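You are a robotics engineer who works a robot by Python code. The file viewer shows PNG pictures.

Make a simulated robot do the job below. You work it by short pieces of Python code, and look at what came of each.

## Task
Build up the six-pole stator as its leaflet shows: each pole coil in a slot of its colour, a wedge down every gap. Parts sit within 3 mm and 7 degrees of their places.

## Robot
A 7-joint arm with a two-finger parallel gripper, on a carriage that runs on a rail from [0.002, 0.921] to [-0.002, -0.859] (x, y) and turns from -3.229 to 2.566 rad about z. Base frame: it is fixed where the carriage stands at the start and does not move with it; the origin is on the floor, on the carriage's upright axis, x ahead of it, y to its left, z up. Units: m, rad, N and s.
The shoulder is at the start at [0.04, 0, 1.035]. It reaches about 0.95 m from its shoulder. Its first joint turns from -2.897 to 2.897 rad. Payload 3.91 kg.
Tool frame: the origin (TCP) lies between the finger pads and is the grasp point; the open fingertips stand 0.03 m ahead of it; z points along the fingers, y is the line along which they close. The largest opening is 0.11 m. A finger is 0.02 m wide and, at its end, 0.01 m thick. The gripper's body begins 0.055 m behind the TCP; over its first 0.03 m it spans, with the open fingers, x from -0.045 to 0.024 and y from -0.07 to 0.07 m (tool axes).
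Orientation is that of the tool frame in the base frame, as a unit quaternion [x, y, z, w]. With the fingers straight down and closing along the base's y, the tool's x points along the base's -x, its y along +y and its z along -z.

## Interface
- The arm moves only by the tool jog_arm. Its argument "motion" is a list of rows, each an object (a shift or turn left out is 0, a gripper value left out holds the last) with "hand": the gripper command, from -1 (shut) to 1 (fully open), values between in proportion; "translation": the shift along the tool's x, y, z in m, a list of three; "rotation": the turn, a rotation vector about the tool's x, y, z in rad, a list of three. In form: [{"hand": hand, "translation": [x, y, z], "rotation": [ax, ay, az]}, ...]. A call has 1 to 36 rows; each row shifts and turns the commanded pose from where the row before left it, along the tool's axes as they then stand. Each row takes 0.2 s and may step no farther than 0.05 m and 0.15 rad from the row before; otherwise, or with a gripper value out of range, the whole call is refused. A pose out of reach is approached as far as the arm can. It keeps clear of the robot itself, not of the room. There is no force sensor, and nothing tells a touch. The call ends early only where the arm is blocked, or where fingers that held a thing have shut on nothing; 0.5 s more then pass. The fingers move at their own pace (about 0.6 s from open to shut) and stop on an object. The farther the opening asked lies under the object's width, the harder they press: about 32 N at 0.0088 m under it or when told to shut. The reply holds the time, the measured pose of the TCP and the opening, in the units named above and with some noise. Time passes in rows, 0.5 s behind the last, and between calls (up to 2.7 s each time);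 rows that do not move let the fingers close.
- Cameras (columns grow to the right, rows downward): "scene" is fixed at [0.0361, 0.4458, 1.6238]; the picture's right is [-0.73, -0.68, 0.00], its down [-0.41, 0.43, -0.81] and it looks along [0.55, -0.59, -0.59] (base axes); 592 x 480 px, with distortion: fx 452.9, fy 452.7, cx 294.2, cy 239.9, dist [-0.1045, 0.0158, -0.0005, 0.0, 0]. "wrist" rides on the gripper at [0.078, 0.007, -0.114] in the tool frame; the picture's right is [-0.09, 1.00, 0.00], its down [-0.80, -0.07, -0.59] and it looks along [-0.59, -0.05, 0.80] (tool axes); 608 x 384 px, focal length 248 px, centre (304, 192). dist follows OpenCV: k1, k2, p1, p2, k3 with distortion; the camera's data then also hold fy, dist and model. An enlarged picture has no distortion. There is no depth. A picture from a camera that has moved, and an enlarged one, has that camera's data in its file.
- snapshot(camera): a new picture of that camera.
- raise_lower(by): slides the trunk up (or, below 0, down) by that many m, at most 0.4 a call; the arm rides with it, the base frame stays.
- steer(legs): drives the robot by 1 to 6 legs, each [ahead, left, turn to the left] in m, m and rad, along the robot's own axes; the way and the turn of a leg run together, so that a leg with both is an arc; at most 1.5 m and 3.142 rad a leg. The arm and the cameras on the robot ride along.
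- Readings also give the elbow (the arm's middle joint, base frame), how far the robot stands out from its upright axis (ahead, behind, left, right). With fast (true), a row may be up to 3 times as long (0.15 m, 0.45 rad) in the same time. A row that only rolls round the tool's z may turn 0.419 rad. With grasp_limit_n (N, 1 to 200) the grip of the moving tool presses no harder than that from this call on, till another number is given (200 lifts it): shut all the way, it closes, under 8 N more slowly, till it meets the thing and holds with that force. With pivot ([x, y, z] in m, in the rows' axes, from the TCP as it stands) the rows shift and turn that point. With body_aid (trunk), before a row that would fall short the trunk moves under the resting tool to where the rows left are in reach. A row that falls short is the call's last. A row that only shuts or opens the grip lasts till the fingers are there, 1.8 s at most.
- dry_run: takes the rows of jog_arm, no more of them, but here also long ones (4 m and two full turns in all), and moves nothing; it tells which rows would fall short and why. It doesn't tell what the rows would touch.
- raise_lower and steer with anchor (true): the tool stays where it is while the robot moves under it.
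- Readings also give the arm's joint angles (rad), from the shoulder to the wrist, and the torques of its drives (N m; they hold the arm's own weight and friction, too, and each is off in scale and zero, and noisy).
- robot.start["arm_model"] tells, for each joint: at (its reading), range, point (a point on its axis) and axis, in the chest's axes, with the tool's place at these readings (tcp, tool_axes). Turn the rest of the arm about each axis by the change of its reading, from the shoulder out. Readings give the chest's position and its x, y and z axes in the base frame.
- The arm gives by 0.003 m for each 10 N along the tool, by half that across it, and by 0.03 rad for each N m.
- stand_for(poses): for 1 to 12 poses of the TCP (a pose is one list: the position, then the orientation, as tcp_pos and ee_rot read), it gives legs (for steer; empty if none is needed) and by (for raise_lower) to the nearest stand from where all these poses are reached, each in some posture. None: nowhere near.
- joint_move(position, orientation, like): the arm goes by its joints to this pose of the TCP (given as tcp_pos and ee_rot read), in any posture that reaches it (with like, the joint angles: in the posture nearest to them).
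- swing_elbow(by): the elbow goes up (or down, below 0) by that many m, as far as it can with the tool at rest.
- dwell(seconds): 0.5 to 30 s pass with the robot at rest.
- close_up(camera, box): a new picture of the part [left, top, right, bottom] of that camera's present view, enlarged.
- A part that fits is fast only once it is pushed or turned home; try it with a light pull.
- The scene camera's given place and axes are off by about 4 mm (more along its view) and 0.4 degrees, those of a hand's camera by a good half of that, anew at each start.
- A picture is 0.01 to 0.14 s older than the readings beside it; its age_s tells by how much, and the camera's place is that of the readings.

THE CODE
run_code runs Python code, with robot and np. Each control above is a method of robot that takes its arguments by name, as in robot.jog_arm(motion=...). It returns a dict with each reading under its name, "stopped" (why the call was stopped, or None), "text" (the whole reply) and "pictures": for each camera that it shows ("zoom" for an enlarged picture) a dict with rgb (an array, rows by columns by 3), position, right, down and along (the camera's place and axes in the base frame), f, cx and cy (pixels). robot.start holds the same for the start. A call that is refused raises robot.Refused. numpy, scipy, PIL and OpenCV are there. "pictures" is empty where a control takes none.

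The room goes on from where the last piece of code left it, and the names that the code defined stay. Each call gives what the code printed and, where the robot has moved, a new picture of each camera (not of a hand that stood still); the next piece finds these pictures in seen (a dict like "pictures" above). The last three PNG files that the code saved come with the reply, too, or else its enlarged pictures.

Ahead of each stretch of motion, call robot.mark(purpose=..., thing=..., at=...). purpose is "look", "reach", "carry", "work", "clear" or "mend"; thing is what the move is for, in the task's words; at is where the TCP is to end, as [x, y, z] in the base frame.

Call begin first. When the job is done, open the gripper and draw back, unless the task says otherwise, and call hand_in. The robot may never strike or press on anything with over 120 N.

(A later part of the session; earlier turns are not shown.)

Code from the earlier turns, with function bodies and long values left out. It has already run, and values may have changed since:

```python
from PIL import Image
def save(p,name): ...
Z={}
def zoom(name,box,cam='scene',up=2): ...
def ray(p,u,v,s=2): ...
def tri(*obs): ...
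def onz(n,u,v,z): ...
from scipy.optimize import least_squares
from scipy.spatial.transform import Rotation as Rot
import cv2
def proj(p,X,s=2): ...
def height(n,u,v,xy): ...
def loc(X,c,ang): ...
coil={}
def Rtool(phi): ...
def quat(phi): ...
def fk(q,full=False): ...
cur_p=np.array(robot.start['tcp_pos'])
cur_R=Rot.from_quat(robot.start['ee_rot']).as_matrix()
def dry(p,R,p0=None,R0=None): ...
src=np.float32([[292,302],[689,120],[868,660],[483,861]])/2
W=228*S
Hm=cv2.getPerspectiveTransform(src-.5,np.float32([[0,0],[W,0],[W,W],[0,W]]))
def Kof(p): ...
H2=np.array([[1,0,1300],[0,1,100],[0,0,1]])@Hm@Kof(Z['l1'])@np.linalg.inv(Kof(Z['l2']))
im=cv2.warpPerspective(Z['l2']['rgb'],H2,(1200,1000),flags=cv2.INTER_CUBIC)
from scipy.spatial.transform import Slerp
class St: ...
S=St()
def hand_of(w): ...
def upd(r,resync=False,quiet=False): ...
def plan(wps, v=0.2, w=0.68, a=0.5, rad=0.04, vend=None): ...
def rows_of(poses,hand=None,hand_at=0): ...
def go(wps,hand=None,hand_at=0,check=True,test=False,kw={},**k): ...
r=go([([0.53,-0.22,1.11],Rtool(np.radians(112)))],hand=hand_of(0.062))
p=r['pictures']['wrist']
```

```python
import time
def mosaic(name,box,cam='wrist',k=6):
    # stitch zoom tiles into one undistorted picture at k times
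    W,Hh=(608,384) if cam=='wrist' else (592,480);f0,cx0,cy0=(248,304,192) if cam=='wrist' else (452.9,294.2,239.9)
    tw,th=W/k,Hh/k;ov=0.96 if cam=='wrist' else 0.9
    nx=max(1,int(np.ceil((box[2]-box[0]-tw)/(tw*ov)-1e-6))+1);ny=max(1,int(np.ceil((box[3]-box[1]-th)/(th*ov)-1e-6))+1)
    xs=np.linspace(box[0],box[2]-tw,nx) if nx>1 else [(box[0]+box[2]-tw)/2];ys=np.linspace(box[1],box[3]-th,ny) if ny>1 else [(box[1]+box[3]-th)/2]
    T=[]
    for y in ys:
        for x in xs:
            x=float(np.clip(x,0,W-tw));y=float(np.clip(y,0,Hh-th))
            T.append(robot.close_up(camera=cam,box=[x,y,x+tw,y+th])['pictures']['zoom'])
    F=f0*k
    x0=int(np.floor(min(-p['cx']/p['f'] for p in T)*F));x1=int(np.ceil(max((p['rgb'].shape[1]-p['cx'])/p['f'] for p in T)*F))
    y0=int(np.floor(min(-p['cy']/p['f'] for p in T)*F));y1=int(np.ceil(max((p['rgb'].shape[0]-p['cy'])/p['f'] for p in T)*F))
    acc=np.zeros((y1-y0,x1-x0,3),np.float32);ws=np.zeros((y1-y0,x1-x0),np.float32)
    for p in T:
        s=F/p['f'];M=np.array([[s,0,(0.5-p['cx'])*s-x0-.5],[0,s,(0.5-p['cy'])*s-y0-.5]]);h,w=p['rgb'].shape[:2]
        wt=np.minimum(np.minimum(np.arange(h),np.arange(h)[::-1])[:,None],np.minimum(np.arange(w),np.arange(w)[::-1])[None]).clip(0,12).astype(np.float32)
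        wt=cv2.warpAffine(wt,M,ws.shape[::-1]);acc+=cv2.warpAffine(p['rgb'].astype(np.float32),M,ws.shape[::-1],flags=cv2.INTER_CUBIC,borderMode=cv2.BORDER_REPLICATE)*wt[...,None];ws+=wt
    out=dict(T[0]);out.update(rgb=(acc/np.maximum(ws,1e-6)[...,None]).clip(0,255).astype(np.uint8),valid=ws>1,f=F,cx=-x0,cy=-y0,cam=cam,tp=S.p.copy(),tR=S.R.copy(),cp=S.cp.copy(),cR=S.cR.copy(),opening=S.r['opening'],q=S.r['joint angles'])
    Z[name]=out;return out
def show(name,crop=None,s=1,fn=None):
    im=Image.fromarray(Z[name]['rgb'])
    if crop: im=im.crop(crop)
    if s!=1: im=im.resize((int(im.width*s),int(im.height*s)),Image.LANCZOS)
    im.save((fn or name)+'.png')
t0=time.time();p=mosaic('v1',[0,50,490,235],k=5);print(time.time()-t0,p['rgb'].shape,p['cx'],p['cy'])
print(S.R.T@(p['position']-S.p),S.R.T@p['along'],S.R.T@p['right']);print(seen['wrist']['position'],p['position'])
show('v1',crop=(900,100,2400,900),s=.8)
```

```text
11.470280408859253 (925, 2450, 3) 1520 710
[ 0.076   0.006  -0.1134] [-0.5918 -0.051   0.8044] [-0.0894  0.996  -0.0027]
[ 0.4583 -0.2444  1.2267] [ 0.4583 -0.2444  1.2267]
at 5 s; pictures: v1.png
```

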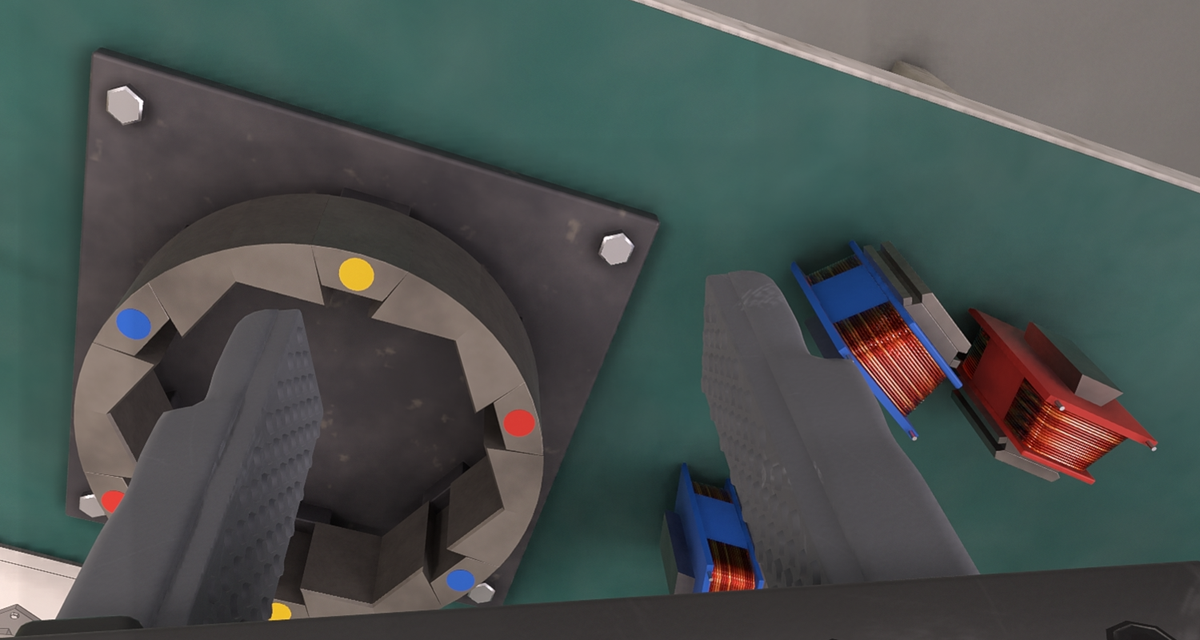

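```python
from scipy.spatial import ConvexHull
from scipy.ndimage import map_coordinates,gaussian_filter1d
D=dict(Ro=93.,A=70.2,Ub=78.3,Wb=11.2,Wm=7.8,Rd=85.3,rd=6.,zd=0.2,Hr=50.,
       H=78.,Wf=27.,tf=2.5,Us=27.,Ws=18.,zc=14.,Ud=8.2,Wn=6.8,Wd=10.3,Uf=37.8,g=3.1,r1=34.8,r2=36.5,r3=40.,r4=43.,gd=6.0,Wp=22.8,
       ww=6.,wt=1.5,wl=80.,wtip=7.,wtw=2.5)
D.update(r2=38.5,r3=42.,r4=45.,gd=6.4)
def prism(poly,z0,z1): return np.array([[x,y,z] for z in(z0,z1) for x,y in poly],float)
def box(u0,u1,t0,t1,z0,z1): return prism([(u0,t0),(u1,t0),(u1,t1),(u0,t1)],z0,z1)
def pedges(V,skip=(),vskip=()):
    n=len(V)//2;E=[]
    for i in range(n):
        j=(i+1)%n
        if i not in skip: E+=[(V[i],V[j]),(V[n+i],V[n+j])]
        if i not in vskip: E+=[(V[i],V[n+i])]
    return E
def Rz(a): c,s=np.cos(a),np.sin(a);return np.array([[c,-s,0],[s,c,0],[0,0,1.]])
C30,S30=np.cos(np.pi/6),.5
def m_ring(D,solids=False):
    if solids:
        out=[]
        for k in range(6):
            R=Rz(k*np.pi/3);Ro=D['Ro'];a0=np.arcsin(16.5/Ro)
            for sg in(1,-1):
                poly=[(D['A'],sg*D['Wm']),(D['A'],sg*D['A']*np.tan(np.pi/6))]+[(Ro*np.cos(a),sg*Ro*np.sin(a)) for a in np.linspace(np.pi/6,a0,4)]
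                out.append(prism(poly,-D['Hr'],0)@R.T)
            out.append(prism([(D['Ub'],D['Wb']+1),(Ro*np.cos(a0),17),(Ro,0),(Ro*np.cos(a0),-17),(D['Ub'],-D['Wb']-1)],-D['Hr'],0)@R.T)
        return [o/1000 for o in out]
    E=[];a=np.linspace(-np.pi/6,np.pi/6,31);c=np.stack([np.cos(a),np.sin(a),0*a],1)*D['Ro'];E+=list(zip(c[:-1],c[1:]))
    a=np.linspace(0,2*np.pi,25);c=np.stack([np.cos(a),np.sin(a),0*a],1)*D['rd']+[D['Rd'],0,D['zd']];E+=list(zip(c[:-1],c[1:]))
    for sg in(1,-1): E.append(([D['A'],sg*D['Wm'],-3],[D['A'],sg*D['Wm'],-48]))
    E.append(([D['Ub'],-10,0],[D['Ub'],10,0]));t=D['A']*np.tan(np.pi/6);E.append(([D['A'],t,-3],[D['A'],t,-48]))
    E=np.array(E,float);return np.concatenate([E@Rz(k*np.pi/3).T for k in range(6)])/1000
def gp(r,t,sg): return (r*C30+t*S30-70.,sg*(r*S30-t*C30))
def m_coil(D,solids=False):
    H=D['H'];zc=D['zc'];f1=box(-D['tf'],0,-D['Wf'],D['Wf'],-H,0);f2=box(-D['Us'],-D['Us']+D['tf'],-D['Ws'],D['Ws'],-H,0)
    dv=prism([(0,-D['Wn']),(D['Ud'],-D['Wd']),(D['Ud'],D['Wd']),(0,D['Wn'])],-H+zc+5,-zc)
    r1=(70-D['Uf']-D['g']*S30)/C30
    half=lambda sg:[gp(D['r4'],D['gd'],sg),gp(D['r4'],D['g'],sg),gp(D['r3'],D['g'],sg),gp(D['r3'],D['gd'],sg),gp(D['r2'],D['gd'],sg),gp(D['r2'],D['g'],sg),gp(r1,D['g'],sg)]
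    a,b=half(1),half(-1)
    if solids:
        dv[:4,2]-=5
        w=np.concatenate([prism([(-2.5,-24),(-2.5,24),(-24.5,18),(-24.5,-18)],-H+9,-9),prism([(-2.5,-19),(-2.5,19),(-24.5,14),(-24.5,-14)],-H+2,-2)])
        out=[f1,f2,dv,w]+[prism(x,-H+zc,-zc) for x in(a[:4],b[:4],[a[0],a[4],b[4],b[0]],a[4:]+b[4:])]+[box(-2.5,0,sg*D['Wp']-1.3,sg*D['Wp']+1.3,0,5.5) for sg in(1,-1)]
        return [o/1000 for o in out]
    E=pedges(f1)+pedges(f2)+[(dv[i],dv[4+i]) for i in range(4)]+[(dv[4+i],dv[4+(i+1)%4]) for i in range(4)]+pedges(prism(a+b[::-1],-H+zc,-zc),skip=(13,),vskip=(0,13,3,4,9,10))
    E.append(([-D['Us'],-16,-zc],[-D['Us'],16,-zc]))
    return np.array(E,float)/1000
def m_wedge(D,solids=False):
    # origin at the top tip; x across the thickness, y along the width
    V=box(-D['wt'],D['wt'],-D['ww'],D['ww'],-D['wl']+D['wtip'],-D['wtip']);T=box(-D.get('wtt',.5),D.get('wtt',.5),-D['wtw'],D['wtw'],-D['wl'],0)
    if solids: return [np.concatenate([V,T])/1000]
    return np.array([(V[i],V[4+i]) for i in range(4)]+[(V[i],T[i]) for i in range(8)]+[(T[1],T[2]),(T[0],T[3]),(T[5],T[6]),(T[4],T[7])])/1000
def hand_solids(op):
    h=op*500;return [x/1000 for x in[box(-12,12,h-1.,h+11,5,32),box(-12,12,-h-11,-h+1.,5,32),box(-12,12,h-1.,h+18,-60,14),box(-12,12,-h-18,-h+1.,-60,14),box(-47,27,-75,75,-100,-53)]]
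MOD=dict(ring=m_ring,coil=m_coil,wedge=m_wedge)
def hulls(sol,R,t): return [np.unique(ConvexHull(V@R.T+t).equations.round(7),axis=0) for V in sol]
def visible(X,o,HS,eps=1e-4):
    d=o-X;L=np.linalg.norm(d,axis=1);d=d/L[:,None];vis=np.ones(len(X),bool)
    for Eq in HS:
        a=X@Eq[:,:3].T+Eq[:,3]+eps;b=d@Eq[:,:3].T;b[np.abs(b)<1e-12]=1e-12;t=-a/b
        t0=np.where(b<0,t,0).max(1).clip(0);t1=np.minimum(np.where(b>0,t,np.inf).min(1),L-.005);vis&=~(t1>t0)
    return vis
def cam_of(p):
    R=np.stack([p['right'],p['down'],p['along']],1);return Rot.from_matrix(R).as_matrix(),np.array(p['position'],float)
def pj(p,cam,X):
    Y=(X-cam[1])@cam[0];return Y[...,:2]/Y[...,2:]*p['f']+[p['cx'],p['cy']]
def samples(p,cam,kind,pose,HS,step=5):
    E=MOD[kind](D)@pose[0].T+pose[1];U=pj(p,cam,E);L=np.linalg.norm(U[:,1]-U[:,0],axis=1);idx=[];fr=[]
    for i,l in enumerate(L):
        if l<2: continue
        n=int(np.clip(round(l/step),1,40));idx+=[i]*n;fr+=list((np.arange(n)+.5)/n)
    idx=np.array(idx);fr=np.array(fr);X=E[idx,0]+(E[idx,1]-E[idx,0])*fr[:,None];uv=pj(p,cam,X);T=(U[:,1]-U[:,0])[idx]/L[idx,None]
    h,w=p['rgb'].shape[:2];ok=(uv[:,0]>6)&(uv[:,0]<w-6)&(uv[:,1]>6)&(uv[:,1]<h-6)
    if 'valid' in p:
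        if 'ev' not in p: p['ev']=cv2.erode(p['valid'].astype(np.uint8),np.ones((13,13)))>0
        ok[ok]&=p['ev'][uv[ok,1].astype(int),uv[ok,0].astype(int)]
    ok[ok]&=visible(X[ok],cam[1],HS)
    return idx[ok],fr[ok],uv[ok],np.stack([-T[ok,1],T[ok,0]],1)
def grads(p,sig=.8):
    k='g%.1f'%sig
    if k not in p:
        I=cv2.GaussianBlur(p['rgb'].astype(np.float32),(0,0),sig);p[k]=(cv2.Scharr(I,cv2.CV_32F,1,0)/32,cv2.Scharr(I,cv2.CV_32F,0,1)/32)
    return p[k]
def gat(p,uv,N,sig=.8):
    gx,gy=grads(p,sig);m=(uv-.5).astype(np.float32)
    return cv2.remap(gx,m[...,0],m[...,1],cv2.INTER_CUBIC)*N[:,None,0:1]+cv2.remap(gy,m[...,0],m[...,1],cv2.INTER_CUBIC)*N[:,None,1:2]
def shift_search(p,uv,N,rng=30,st=1.5):
    g=np.arange(-rng,rng+.1,st);sh=np.stack(np.meshgrid(g,g),-1).reshape(-1,2);sel=np.linspace(0,len(uv)-1,min(len(uv),500)).astype(int)
    sc=np.sqrt(np.linalg.norm(gat(p,uv[sel,None]+sh[None],N[sel],1.5),axis=2)+.5).mean(0);return sh[sc.argmax()]
def detect(p,uv,N,rng):
    s=np.arange(-rng-.5,rng+.51,.5);T=np.stack([N[:,1],-N[:,0]],1)
    G=np.linalg.norm(sum(gat(p,(uv+T*k)[:,None]+N[:,None]*s[None,:,None],N) for k in(-1.5,0,1.5))/3,axis=2)
    pk=(G[:,1:-1]>=G[:,:-2])&(G[:,1:-1]>G[:,2:]);sc=np.where(pk,np.sqrt(G[:,1:-1])*np.exp(-.5*(s[1:-1]/(rng*.8))**2),0);j=sc.argmax(1)+1;i=np.arange(len(uv))
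    a,b,c=G[i,j-1],G[i,j],G[i,j+1];off=s[j]+.25*(a-c)/np.minimum(a-2*b+c,-1e-6);ok=(sc.max(1)>0)&(b>2.5)
    return uv+N*off[:,None],ok,np.clip(b/10,.3,1)
def measure(p,cam,kind,pose,HS,rng,search=0):
    idx,fr,uv,N=samples(p,cam,kind,pose,HS)
    if len(idx)<8: return None
    if search: uv=uv+shift_search(p,uv,N,search)
    m,ok,w=detect(p,uv,N,rng)
    if ok.sum()<6: return None
    return dict(idx=idx[ok],fr=fr[ok,None],m=m[ok],N=N[ok],w=w[ok])
def resid(p,cam,E,pose,M):
    X=(E[M['idx'],0]*(1-M['fr'])+E[M['idx'],1]*M['fr'])@pose[0].T+pose[1];return ((pj(p,cam,X)-M['m'])*M['N']).sum(1)
def rob(r,c=.7): return np.sign(r)*c*np.sqrt(np.log1p((r/c)**2))
def overlay(name,cam,objs,HS,crop=None,s=1,fn=None,step=4):
    p=Z[name];h,w=p['rgb'].shape[:2];crop=[int(c) for c in(crop if crop is not None else(0,0,w,h))]
    im=np.array(Image.fromarray(p['rgb']).crop(crop).resize((int((crop[2]-crop[0])*s),int((crop[3]-crop[1])*s)),Image.LANCZOS))
    for kind,pose in objs:
        for u in samples(p,cam,kind,pose,HS,step)[2]:
            cv2.circle(im,tuple((((u-crop[:2])*s-.5)*16).round().astype(int).tolist()),12,(0,255,255) if kind!='ring' else (0,255,0),-1,cv2.LINE_AA,4)
    if fn!='': Image.fromarray(im).save((fn or name)+'.png')
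    return im
def pert(pose,x): return Rot.from_rotvec(x[3:6]*1e-3).as_matrix()@pose[0],pose[1]+x[:3]*1e-3
def mul(a,b): return a[0]@b[0],a[0]@b[1]+a[1]
def inv(a): return a[0].T,-a[0].T@a[1]
def pdiff(a,b): return np.r_[a[1]-b[1],Rot.from_matrix(a[0]@b[0].T).as_rotvec()]*1000
mosaic('s0',[90,190,405,368],cam='scene')
mosaic('s1',[295,150,385,230],cam='scene')
OBJ={'ring':('ring',(Rz(np.radians(-.35)),np.array([.6994,-.2402,.8955])))}
for k,(o,a) in coil.items(): OBJ[k]=('coil',(Rz(a),np.array([o[0],o[1],.8995])))
def allH(O=None): return sum([hulls(MOD[k](D,True),*pose) for k,pose in (O or OBJ).values()],[])
overlay('s0',cam_of(Z['s0']),OBJ.values(),allH(),crop=(450,200,1550,1120),s=1.1);
```

```text
at 5 s; pictures: s0.png
```

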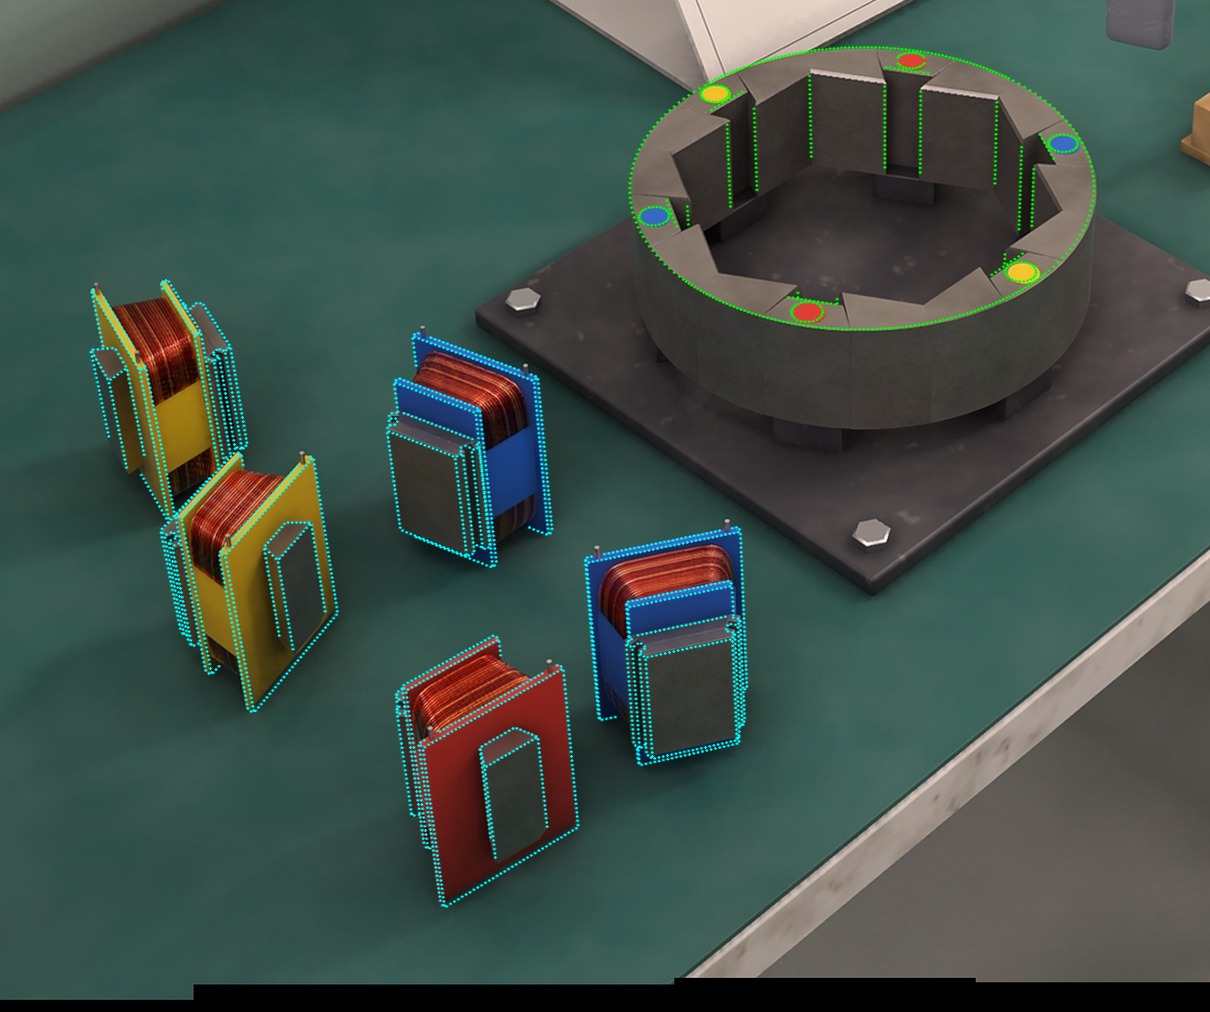

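```python
r=robot.steer(legs=[[0,0.22,0]]);S.cp=S.cp+[0,.22,0];upd(r);print(r['text'])
```

```text
t 6.6 stop None p [ 0.5316 -0.0005  1.1123] err mm [ 1.6 -0.5  2.3] rot mrad [-0.8  3.9  4.5] open 0.0622 
  q [0.422, 0.468, -0.002, 1.602, 0.0, 1.077, -0.81] tau [-0.1, -17.69, 0.0, -7.49, -0.15, 0.0, -0.07] chest [0.0006, 0.2214, 1.1341]
clock: 6.6
tcp_pos: [0.5316, -0.0005, 1.1123]
ee_rot: [-0.193, 0.981, 0.0, -0.002]
opening: 0.0622
joint angles: [0.422, 0.468, -0.002, 1.602, 0.0, 1.077, -0.81]
joint torques: [-0.1, -17.69, 0.0, -7.49, -0.15, 0.0, -0.07]
elbow: [0.2275, 0.1351, 1.4582]
trunk travel left (down, up): [-0.579, 0.011]
robot x, y, heading: [-0.0001, 0.2175, 0.002]
stands out: [0.586, 0.209, 0.91, 1.29]
chest position: [0.0006, 0.2214, 1.1341]
chest axes: [[1.0, 0.0001, 0.0], [-0.0001, 1.0, -0.0003], [0.0, 0.0003, 1.0]]
at 7 s; pictures: scene, wrist
```

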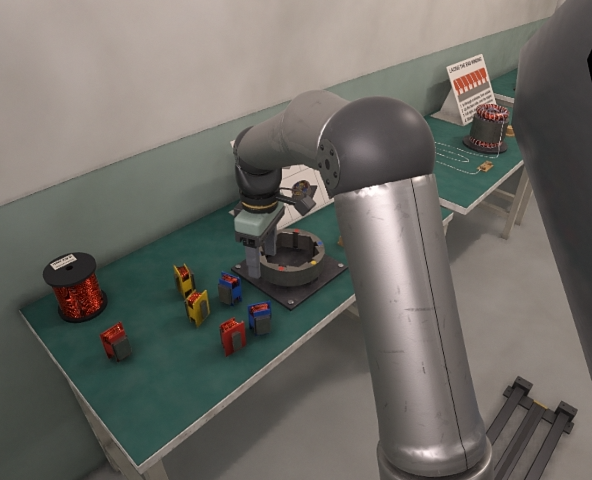

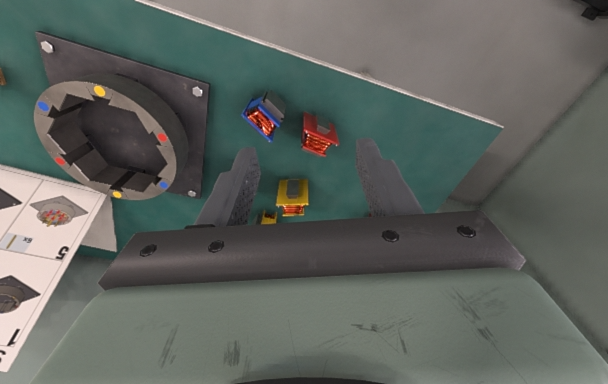

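```python
mosaic('v2',[25,70,400,228],k=5);mosaic('s2',[215,205,305,285],cam='scene')
rr=np.array([-0.0885,0.9960,-0.001]);aa=np.array([-0.592,-0.052,0.8043])
MOUNT0=(Rot.from_matrix(np.stack([rr,np.cross(aa,rr),aa],1)).as_matrix(),np.array([.0777,.007,-.114]));MOUNT=MOUNT0
SC0=cam_of(Z['s0']);SC=SC0
def tool_meas(p):
    a=(p['tR'],p['tp']);b=mul(cam_of(p),inv(MOUNT0));return pert(a,pdiff(b,a)/2)
for n in('v1','v2'): print(pdiff(mul(cam_of(Z[n]),inv(MOUNT0)),(Z[n]['tR'],Z[n]['tp'])))
def hs_for(n,cam,O):
    HS=allH(O);p=Z[n]
    if p['cam']=='wrist': HS+=hulls(hand_solids(p['opening']),*mul(cam,inv(MOUNT)))
    else: HS+=hulls(hand_solids(p['opening']),p['tR'],p['tp'])
    return HS
def pnp(n,keys,cam=None,search=30,O=None,prior=(4,8)):
    O=O or OBJ;p=Z[n];cam0=cam=cam or mul(tool_meas(p),MOUNT)
    for rng,se in((5,search),(4,0),(2.5,0)):
        HS=hs_for(n,cam,O);Ms={k:measure(p,cam,*O[k],HS,rng,se) for k in keys};Ms={k:m for k,m in Ms.items() if m};Es={k:MOD[k](D) for k in MOD}
        f=lambda x:np.concatenate([rob(resid(p,pert(cam,x),Es[O[k][0]],O[k][1],m),rng/3)*m['w']*.3 for k,m in Ms.items()]+[pdiff(pert(cam,x),cam0)/np.repeat(prior,3)])
        g=lambda x:np.concatenate([resid(p,pert(cam,x),Es[O[k][0]],O[k][1],m)*m['w']*.3 for k,m in Ms.items()]+[pdiff(pert(cam,x),cam0)/np.repeat(prior,3)])
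        cam=pert(cam,least_squares(f,least_squares(g,np.zeros(6)).x).x)
    print(n,'pnp',pdiff(cam,cam0).round(1),{k:(len(m['w']),np.median(np.abs(resid(p,cam,Es[O[k][0]],O[k][1],m))).round(2).item()) for k,m in Ms.items()});return cam
CAM={'v1':pnp('v1',['ring','R2','B2']),'v2':pnp('v2',['ring','R2','B2','Y2'])}
overlay('v2',CAM['v2'],OBJ.values(),hs_for('v2',CAM['v2'],OBJ),crop=(0,0,1650,790),s=.8)
p=Z['v2'];print(p['cx'],p['cy'])
a=Image.fromarray(p['rgb']).crop((1050,320,1800,620)).resize((1500,600),Image.LANCZOS);a.save('fing.png')
show('s2',s=2)
```

```text
[ 1.8851 -0.157  -0.6323  1.6195  0.8046 -0.8564]
[-0.0941  2.8509 -0.092   1.4599 -1.1317  1.5749]
v1 pnp [ 3.1  8.4 -3.6 -0.3  1.  -4.6] {'ring': (359, 0.25), 'R2': (362, 1.02), 'B2': (190, 1.33)}
v2 pnp [ 2.7  5.  -2.7 -2.5  1.3 -3.9] {'ring': (746, 0.43), 'R2': (331, 1.0), 'B2': (255, 1.53), 'Y2': (212, 0.54)}
1395 610
at 7 s; pictures: v2.png, fing.png, s2.png
```

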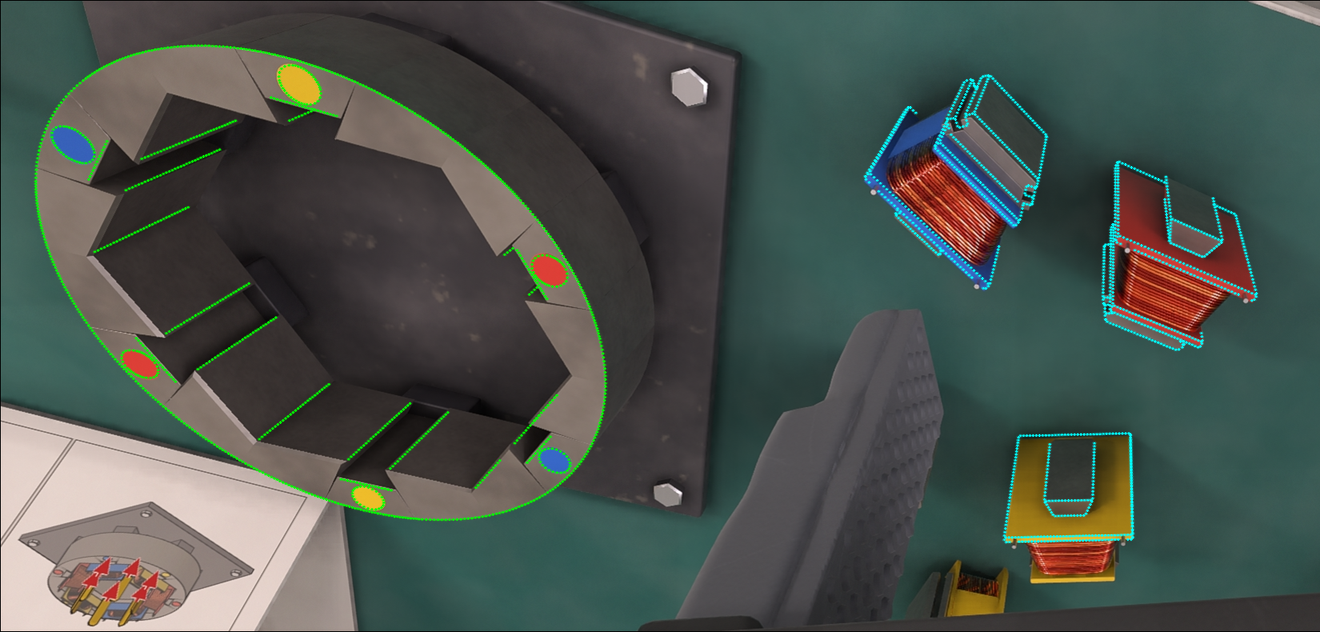

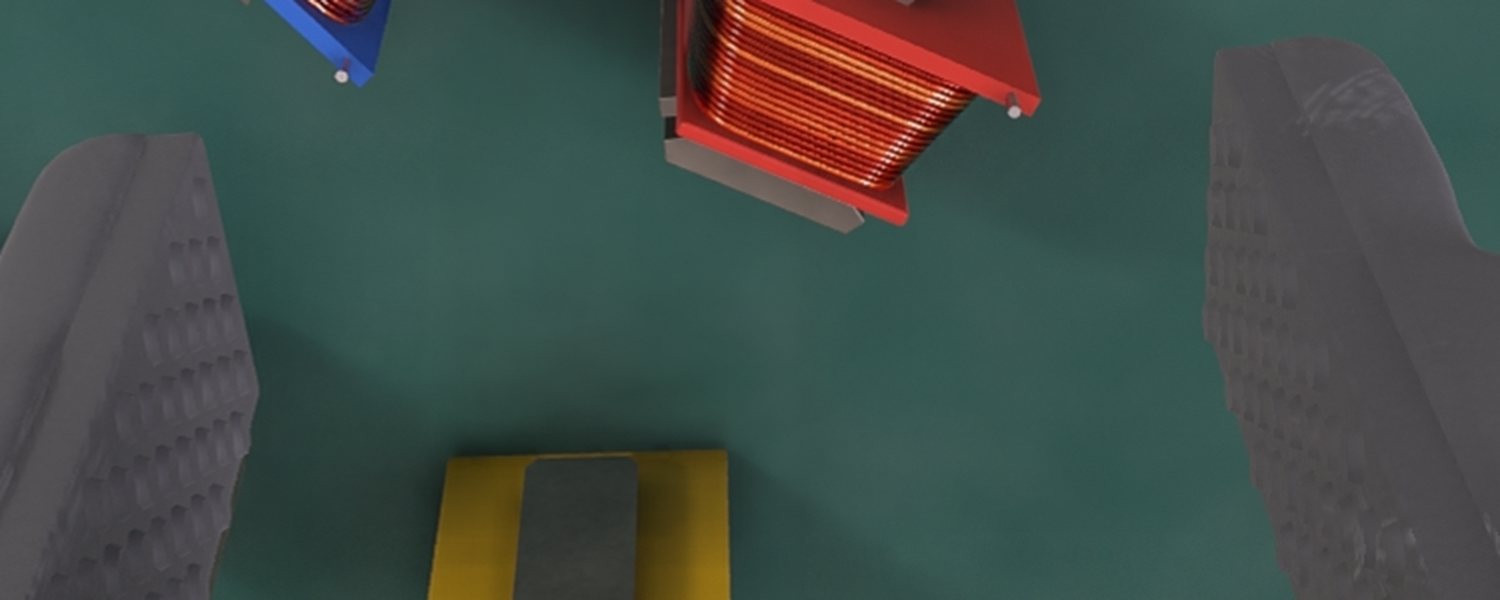

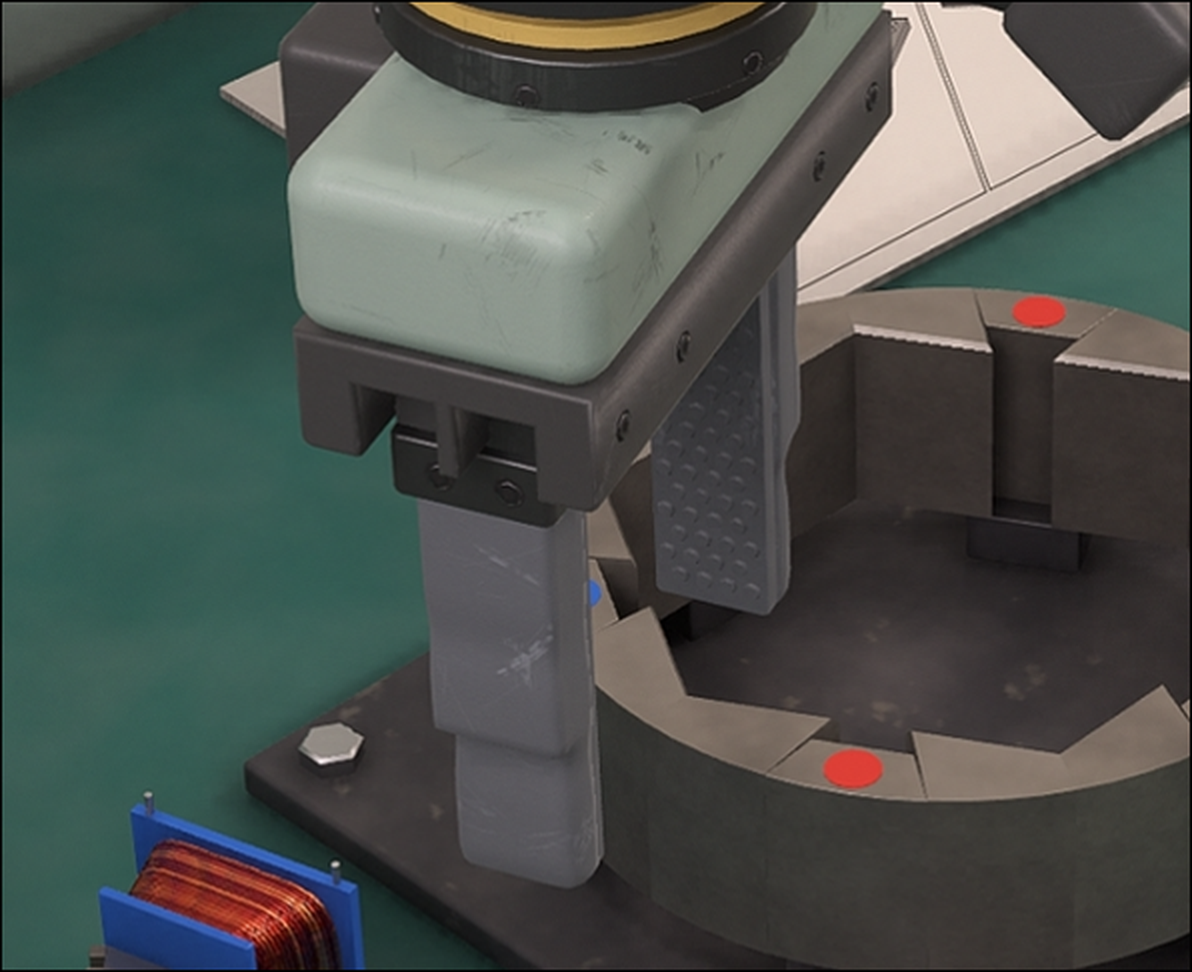

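```python
TIP=[('fl',786/2,119/2,1,-1,.11),('fl',848/2,318/2,-1,-1,.11),('fr',345/2,121/2,1,1,.11),('fr',321/2,338/2,-1,1,.11),
     ('v2',1050+201/2,320+133/2,1,-1,.0622),('v2',1050+130,320+196,-1,-1,.0622),('v2',1050+1217/2,320+51/2,1,1,.0622)]
STIP=[('s2',657/2,590/2,-1,-1,.0622,'v2'),('s2',767/2,617/2,1,-1,.0622,'v2')]
D.update(pd=1.0,pz=30.)
VIEWS={'s0':['ring','R1','R2','B1','B2','Y1','Y2'],'v1':['ring','R2','B2','B1'],'v2':['ring','R2','B2','Y2']}
OBJ0=dict(OBJ);VOBJ={};EXTRA={}
def bundle(dims,rngs=(4,2.5,2)):
    global SC,MOUNT
    wv=[n for n in VIEWS if Z[n]['cam']=='wrist'];ck=[k for k in OBJ0 if OBJ0[k][0]=='coil'];hk=[(n,k) for n in VOBJ for k in VOBJ[n]]
    for rng in rngs:
        Ms={}
        for n,ks in VIEWS.items():
            cam=CAM.get(n,SC);O=OBJ0|VOBJ.get(n,{});HS=hs_for(n,cam,O|EXTRA.get(n,{}))
            for k in ks+list(VOBJ.get(n,{})):
                m=measure(Z[n],cam,*O[k],HS,rng)
                if m: Ms[n,k]=m
        def unpack(x):
            sc=pert(SC,x[:6]);mo=pert(MOUNT,x[6:12]);i=12;cams={}
            for n in wv: cams[n]=pert(CAM[n],x[i:i+6]);i+=6
            O={'ring':('ring',pert(OBJ0['ring'][1],np.r_[x[i:i+3],0,0,x[i+3]]))};dz=x[i+4];i+=5
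            for k in ck: O[k]=('coil',pert(OBJ0[k][1],np.r_[x[i:i+2],dz,0,0,x[i+2]]));i+=3
            V={}
            for n,k in hk: V.setdefault(n,{})[k]=(VOBJ[n][k][0],pert(VOBJ[n][k][1],x[i:i+6]));i+=6
            d=dict(D)
            for k in dims: d[k]+=x[i];i+=1
            return sc,mo,cams,O,d,V
        def f(x,rep=False):
            sc,mo,cams,O,d,V=unpack(x);Es={k:MOD[k](d) for k in('ring','coil')};out=[]
            for (n,k),m in Ms.items():
                ob=(O|V.get(n,{}))[k];r=resid(Z[n],cams.get(n,sc),Es[ob[0]],ob[1],m);out.append(rob(r,rng/3.5)*m['w']*.6)
                if rep: print((n,k),len(r),np.median(np.abs(r)).round(2),end='; ')
            out+=[pdiff(sc,SC0)/np.repeat((5,7),3),pdiff(mo,MOUNT0)/np.repeat((2.5,4),3)]
            for n in wv:
                e=pdiff(mul(cams[n],inv(mo)),tool_meas(Z[n]));out.append(e/np.repeat((.8,1.5),3))
                if rep: print('\n',n,e.round(1),end='')
            tp=lambda sx,sy,op:np.array([sx*.01,sy*(op/2+d['pd']/1000),d['pz']/1000])
            e1=np.concatenate([pj(Z[n],mo,tp(sx,sy,op))-[u,v] for n,u,v,sx,sy,op in TIP])
            e2=np.concatenate([pj(Z[n],sc,(lambda T:T[0]@tp(sx,sy,op)+T[1])(mul(cams[w],inv(mo))))-[u,v] for n,u,v,sx,sy,op,w in STIP])
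            if rep: print('\n tips',e1.round(1),e2.round(1))
            out+=[e1/1.5,e2/1.,x[len(x)-len(dims):]/2.,[(d['pz']-30)/.6]]
            return np.concatenate(out)
        x=least_squares(f,np.zeros(12+6*len(wv)+5+3*len(ck)+6*len(hk)+len(dims)),max_nfev=25,diff_step=None).x
        if rng==rngs[-1]: f(x,True)
        SC,MOUNT,c,O,d,V=unpack(x);CAM.update(c);OBJ0.update(O);D.update(d);VOBJ.update(V)
    print('scene',pdiff(SC,SC0).round(1),'mount',pdiff(MOUNT,MOUNT0).round(1));print({k:round(float(D[k]),2) for k in dims})
    for k,(_,P) in OBJ0.items(): print(k,P[1],np.degrees(np.arctan2(P[0][1,0],P[0][0,0])).round(2))
DIMS=['Ro','A','Ub','Wm','Rd','rd','zd','H','Wf','tf','Us','Ws','zc','Ud','Wn','Wd','Uf','g','r2','r3','r4','gd','pd','pz']
t0=time.time();bundle(DIMS,(4,3.5,2.5,2));print(time.time()-t0)
```

```text
('s0', 'ring') 513 0.14; ('s0', 'R1') 469 0.26; ('s0', 'R2') 406 0.25; ('s0', 'B1') 347 0.25; ('s0', 'B2') 489 0.27; ('s0', 'Y1') 342 0.19; ('s0', 'Y2') 403 0.15; ('v1', 'ring') 384 0.1; ('v1', 'R2') 436 0.24; ('v1', 'B2') 313 0.45; ('v1', 'B1') 59 0.49; ('v2', 'ring') 857 0.13; ('v2', 'R2') 351 0.31; ('v2', 'B2') 388 0.23; ('v2', 'Y2') 224 0.14; 
 v1 [ 0.5  0.6 -0.3  0.2 -0.3 -1.8]
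 v2 [-0.4 -0.6  0.2 -0.2  0.8  1. ]
 tips [ 0.1 -1.1  1.8 -0.1  0.7 -0.3 -2.3 -0.6 -0.9 -0.5 -0.3  3.   0.9 -1.2] [-0.9 -0.4  0.4 -0.1]
scene [-5.1  0.8  4.7 -6.7  3.8  4.1] mount [-0.3 -1.5  0.1  2.5  3.   0.6]
{'Ro': 94.39, 'A': 70.24, 'Ub': 78.68, 'Wm': 7.23, 'Rd': 86.52, 'rd': 6.3, 'zd': 0.33, 'H': 77.85, 'Wf': 27.19, 'tf': 2.74, 'Us': 26.7, 'Ws': 18.33, 'zc': 14.08, 'Ud': 8.48, 'Wn': 6.94, 'Wd': 10.59, 'Uf': 37.55, 'g': 3.08, 'r2': 39.47, 'r3': 43.12, 'r4': 43.12, 'gd': 6.41, 'pd': 1.1, 'pz': 30.06}
ring [ 0.7012 -0.2497  0.8935] 0.13
R1 [0.779  0.2348 0.8976] 3.04
R2 [0.5871 0.0426 0.8976] 173.21
B2 [ 0.6039 -0.0479  0.8976] -29.8
B1 [ 0.7271 -0.0679  0.8976] -74.44
Y1 [0.8367 0.0174 0.8976] 74.26
Y2 [0.7168 0.0351 0.8976] -160.75
13.60806393623352
at 7 s; pictures: none, as the robot has not moved
```

```python
D.update(r2=39.2,r3=42.7,r4=45.5);OBJ.update(OBJ0)
def yaw(R): return np.arctan2(R[1,0],R[0,0])
S.cR,S.cp=mul(CAM['v2'],inv(MOUNT))
def grasp_pose(k,flip,lean=0,depth=.0115):
    Rc,o=OBJ[k][1];R=Rtool(yaw(Rc)+(np.pi if flip else 0))@Rot.from_rotvec([0,lean,0]).as_matrix()
    tip=o+Rc@[-D['Us']/2000,0,-depth/2]+R[:,2]*depth/2/np.cos(lean);return tip-R[:,2]*.03,R
gp_,gR=grasp_pose('R1',True);print(gp_)
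robot.mark(purpose='reach',thing='red pole coil',at=gp_.tolist())
UP=np.array([0,0,1.])
go([(gp_+[-.02,-.02,.085],gR),(gp_+UP*.04,gR)],hand=hand_of(.052));
```

```text
[0.7657 0.2341 0.9161]
t 9.7 stop None p [0.7669 0.2338 0.9561] err mm [ 1.2 -0.3  0. ] rot mrad [-0.2  5.7 -3.5] open 0.0523 
  q [0.059, 1.246, 0.264, 0.613, -0.257, 1.307, -1.524] tau [0.22, -27.33, 1.71, -7.39, -0.04, -0.1, -0.09] chest [0.0005, 0.2218, 1.1341]
at 10 s; pictures: scene, wrist
```

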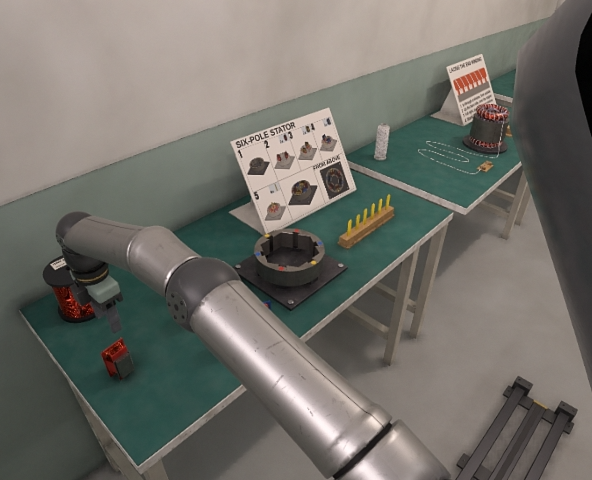

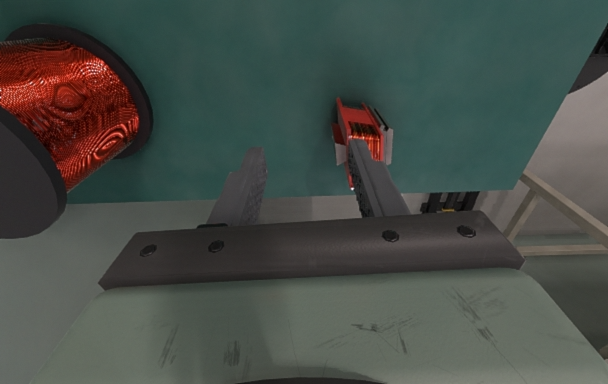

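```python
mosaic('v3',[315,85,416,200]);mosaic('s3',[72,305,168,384],cam='scene');show('v3',s=1.3);show('s3',s=1.6)
```

```text
at 10 s; pictures: v3.png, s3.png
```

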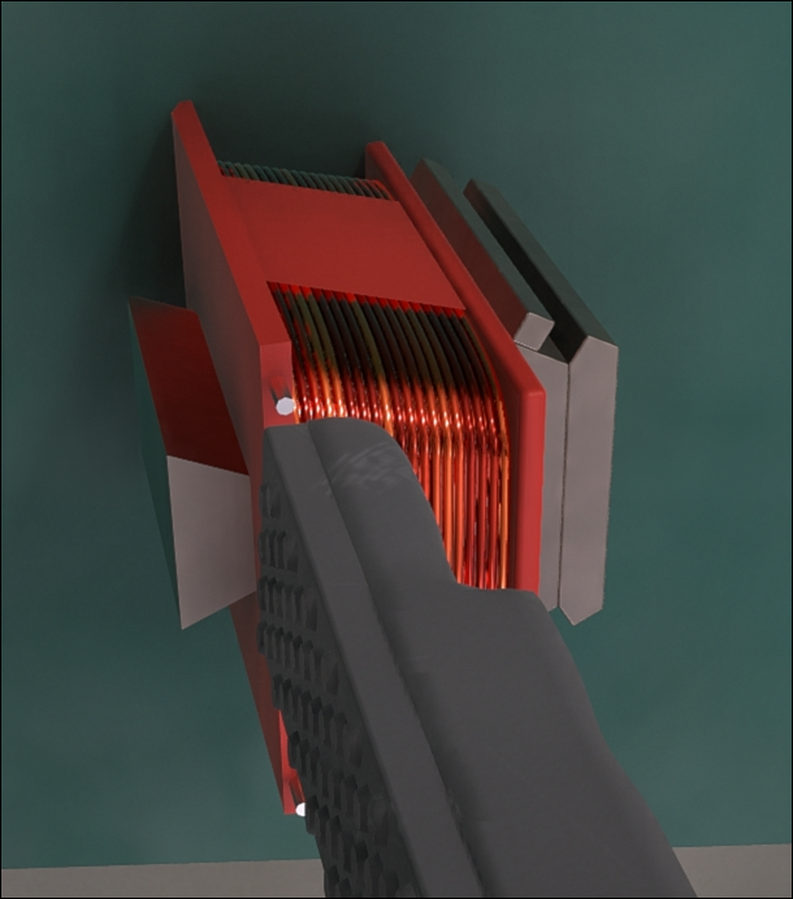

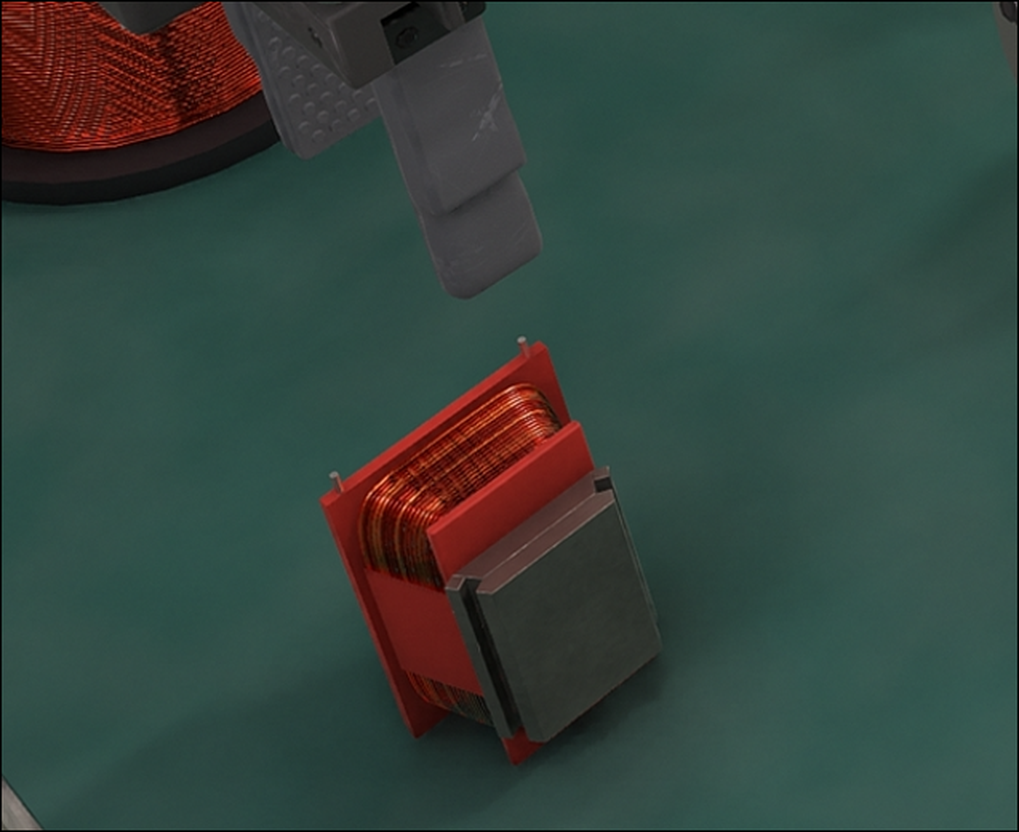

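```python
def bp(n,cam,u,v,z):
    p=Z[n];d=cam[0]@[(u-p['cx'])/p['f'],(v-p['cy'])/p['f'],1];return cam[1]+d*(z-cam[1][2])/d[2]
def fit_obj(k,views,pose=None,sig=(20,20,.001,.001,.001,300),search=20,O=None,quiet=False,rngs=(5,4,2.5)):
    O=dict(O or OBJ);kind=O[k][0];pose0=pose=pose or O[k][1];E=MOD[kind](D);sig=np.array(sig,float)
    for it,rng in enumerate(rngs):
        O[k]=(kind,pose);Ms=[(n,cam,measure(Z[n],cam,kind,pose,hs_for(n,cam,O),rng,search if it==0 else 0)) for n,cam in views];Ms=[m for m in Ms if m[2]]
        def f(x,c):
            P=pert(pose,x);return np.concatenate([rob(resid(Z[n],cam,E,P,m),c)*m['w']*.4 for n,cam,m in Ms]+[pdiff(P,pose0)/sig])
        x=least_squares(f,np.zeros(6),args=(rng,)).x;pose=pert(pose,least_squares(f,x,args=(rng/3.5,)).x)
    if not quiet: print(k,'fit',pdiff(pose,pose0).round(1),pose[1],np.degrees(yaw(pose[0])).round(2),[(n,len(m['w']),np.median(np.abs(resid(Z[n],cam,E,pose,m))).round(2).item()) for n,cam,m in Ms])
    return pose
ZC=OBJ0['R1'][1][1][2]
o=(bp('s3',SC,320/1.6,499/1.6,ZC)+bp('s3',SC,541/1.6,342/1.6,ZC))/2
OBJ['R1']=('coil',fit_obj('R1',[('s3',SC)],(OBJ['R1'][1][0],o)))
CAM['v3']=pnp('v3',['R1'],prior=(2,2))
print(pdiff(mul(CAM['v3'],inv(MOUNT)),(S.cR,S.cp)))
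overlay('v3',CAM['v3'],[OBJ['R1']],hs_for('v3',CAM['v3'],OBJ),crop=(60,50,520,650),s=1.6);
```

```text
R1 fit [ 0.1  0.2  0.  -0.  -0.  58.4] [0.7328 0.2573 0.8976] 6.39 [('s3', 493, 0.41)]
v3 pnp [-0.8  1.9 -0.2 -0.1 -0.2 -1.3] {'R1': (503, 0.56)}
[ 0.924   2.3704  0.049   0.6318  4.3621 -4.6091]
at 10 s; pictures: v3.png
```

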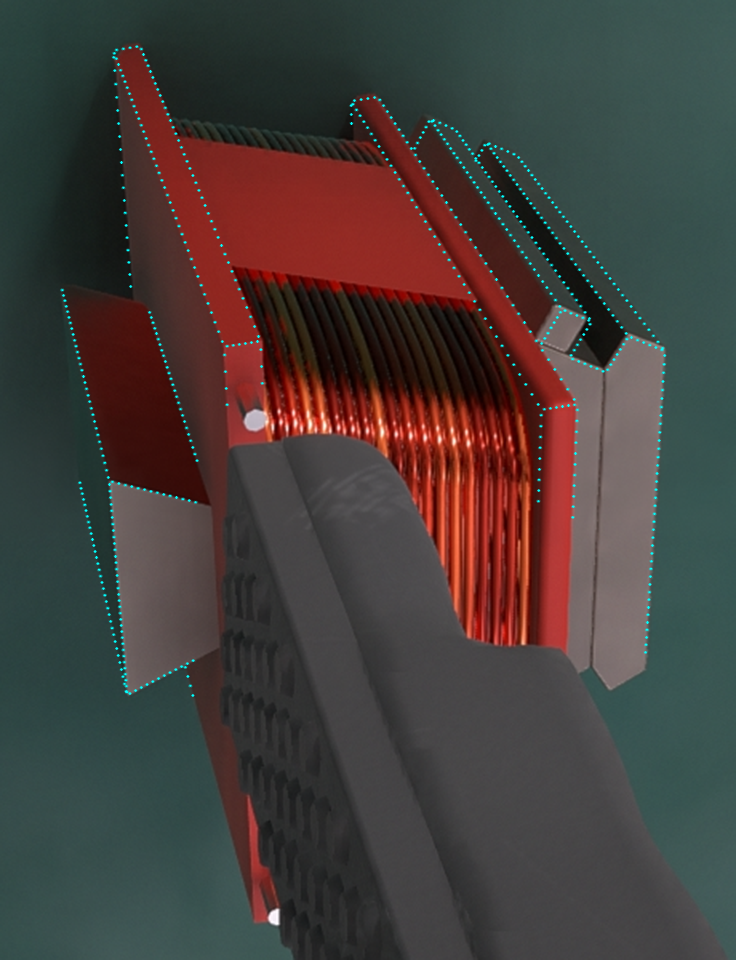

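```python
D.update(r3=43.2,r4=46.0)
VIEWS['v3']=[];VOBJ['v3']={'R1':OBJ['R1']}
def sync(n): S.cR,S.cp=mul(CAM[n],inv(MOUNT))
sync('v3');gp_,gR=grasp_pose('R1',True);print(gp_)
robot.mark(purpose='reach',thing='red pole coil',at=gp_.tolist())
go([(gp_+UP*.034,gR),(gp_,gR)],hand=hand_of(.046),v=.1,a=.25,rad=.015)
WB=[255,75,356,200]
mosaic('v4',WB);CAM['v4']=pnp('v4',['R1'],prior=(2,2));print(pdiff(mul(CAM['v4'],inv(MOUNT)),(S.cR,S.cp)))
overlay('v4',CAM['v4'],[OBJ['R1']],hs_for('v4',CAM['v4'],OBJ),s=1);
```

```text
[0.7195 0.2558 0.9161]
t 11.4 stop None p [0.7197 0.2545 0.9155] err mm [ 0.2 -1.3 -0.6] rot mrad [ 0.3 -5.6 -3.9] open 0.0463 
  q [0.082, 1.098, 0.265, 1.044, -0.276, 1.026, -1.496] tau [-0.12, -25.76, 2.43, -7.11, -0.04, 0.01, -0.18] chest [0.0005, 0.2218, 1.1341]
v4 pnp [-1.1  1.9 -0.1  0.2  0.2 -1. ] {'R1': (630, 0.68)}
[-0.6254  0.2523 -0.7944  0.9123 -5.0788 -3.0986]
at 11 s; pictures: scene, wrist, v4.png
```

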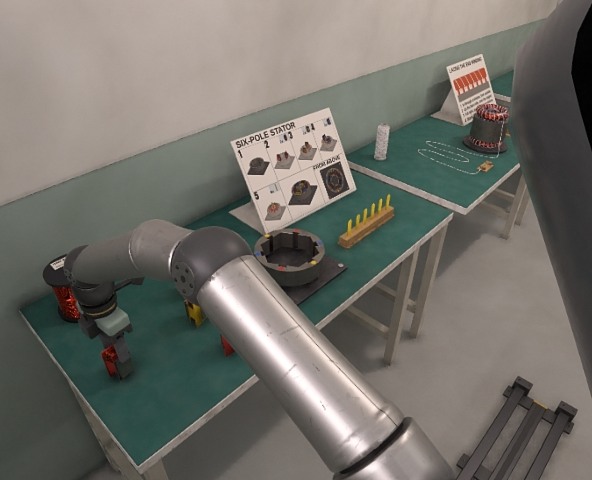

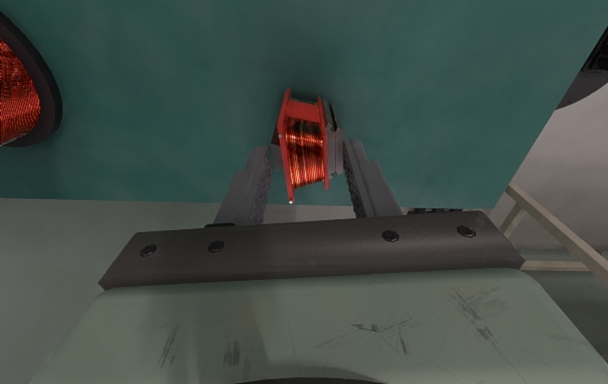

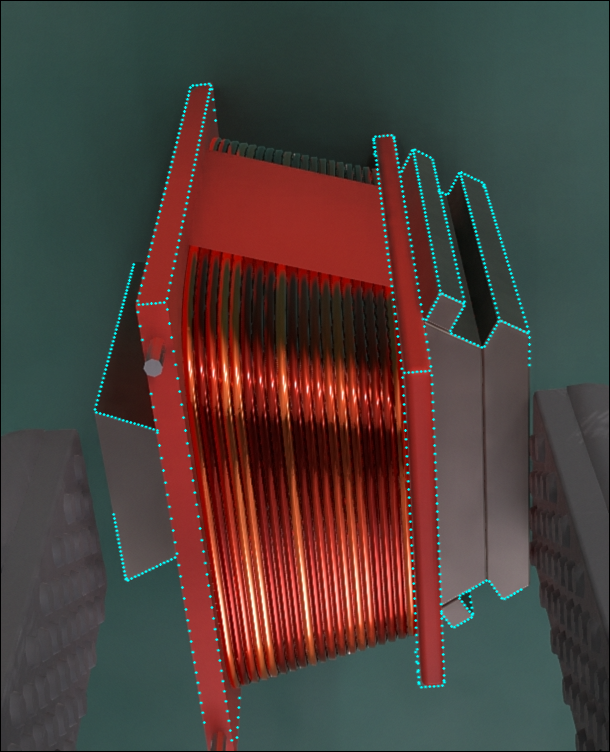

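```python
VIEWS['v4']=[];VOBJ['v4']={'R1':OBJ['R1']}
def grip(h,**kw):
    r=robot.jog_arm(motion=[dict(hand=h)],**kw);S.hand=h;return upd(r)
grip(-1)
def slot_pose(deg,dz=0):
    R,c=OBJ['ring'][1];Rs=R@Rz(np.radians(deg));return Rs,c+Rs@[.0699,0,D['zc']/1000+dz]
sp=slot_pose(-60);at=sp[1]+sp[0]@[-.01335,0,.0185]
robot.mark(purpose='carry',thing='red pole coil',at=at.tolist())
go([(S.cp+UP*.04,S.cR),(np.array([.715,.235,1.025]),Rtool(np.radians(178)))],v=.15,a=.35);
```

```text
t 12.0 stop None p [0.7199 0.2545 0.9154] err mm [ 0.4 -1.3 -0.7] rot mrad [ 0.3 -5.6 -3.9] open 0.0265 
  q [0.082, 1.1, 0.265, 1.042, -0.276, 1.026, -1.496] tau [-0.09, -24.87, 2.31, -6.9, -0.07, 0.11, -0.14] chest [0.0006, 0.2218, 1.1341]
t 13.7 stop None p [0.715  0.2314 1.0227] err mm [ 0.  -3.6 -2.3] rot mrad [ 2.8 -2.9  3.8] open 0.0265 
  q [0.11, 0.941, 0.262, 1.031, -0.225, 1.192, -1.408] tau [-0.55, -28.63, 2.54, -9.48, -0.12, -0.14, -0.08] chest [0.0008, 0.2219, 1.1341]
at 14 s; pictures: scene, wrist
```

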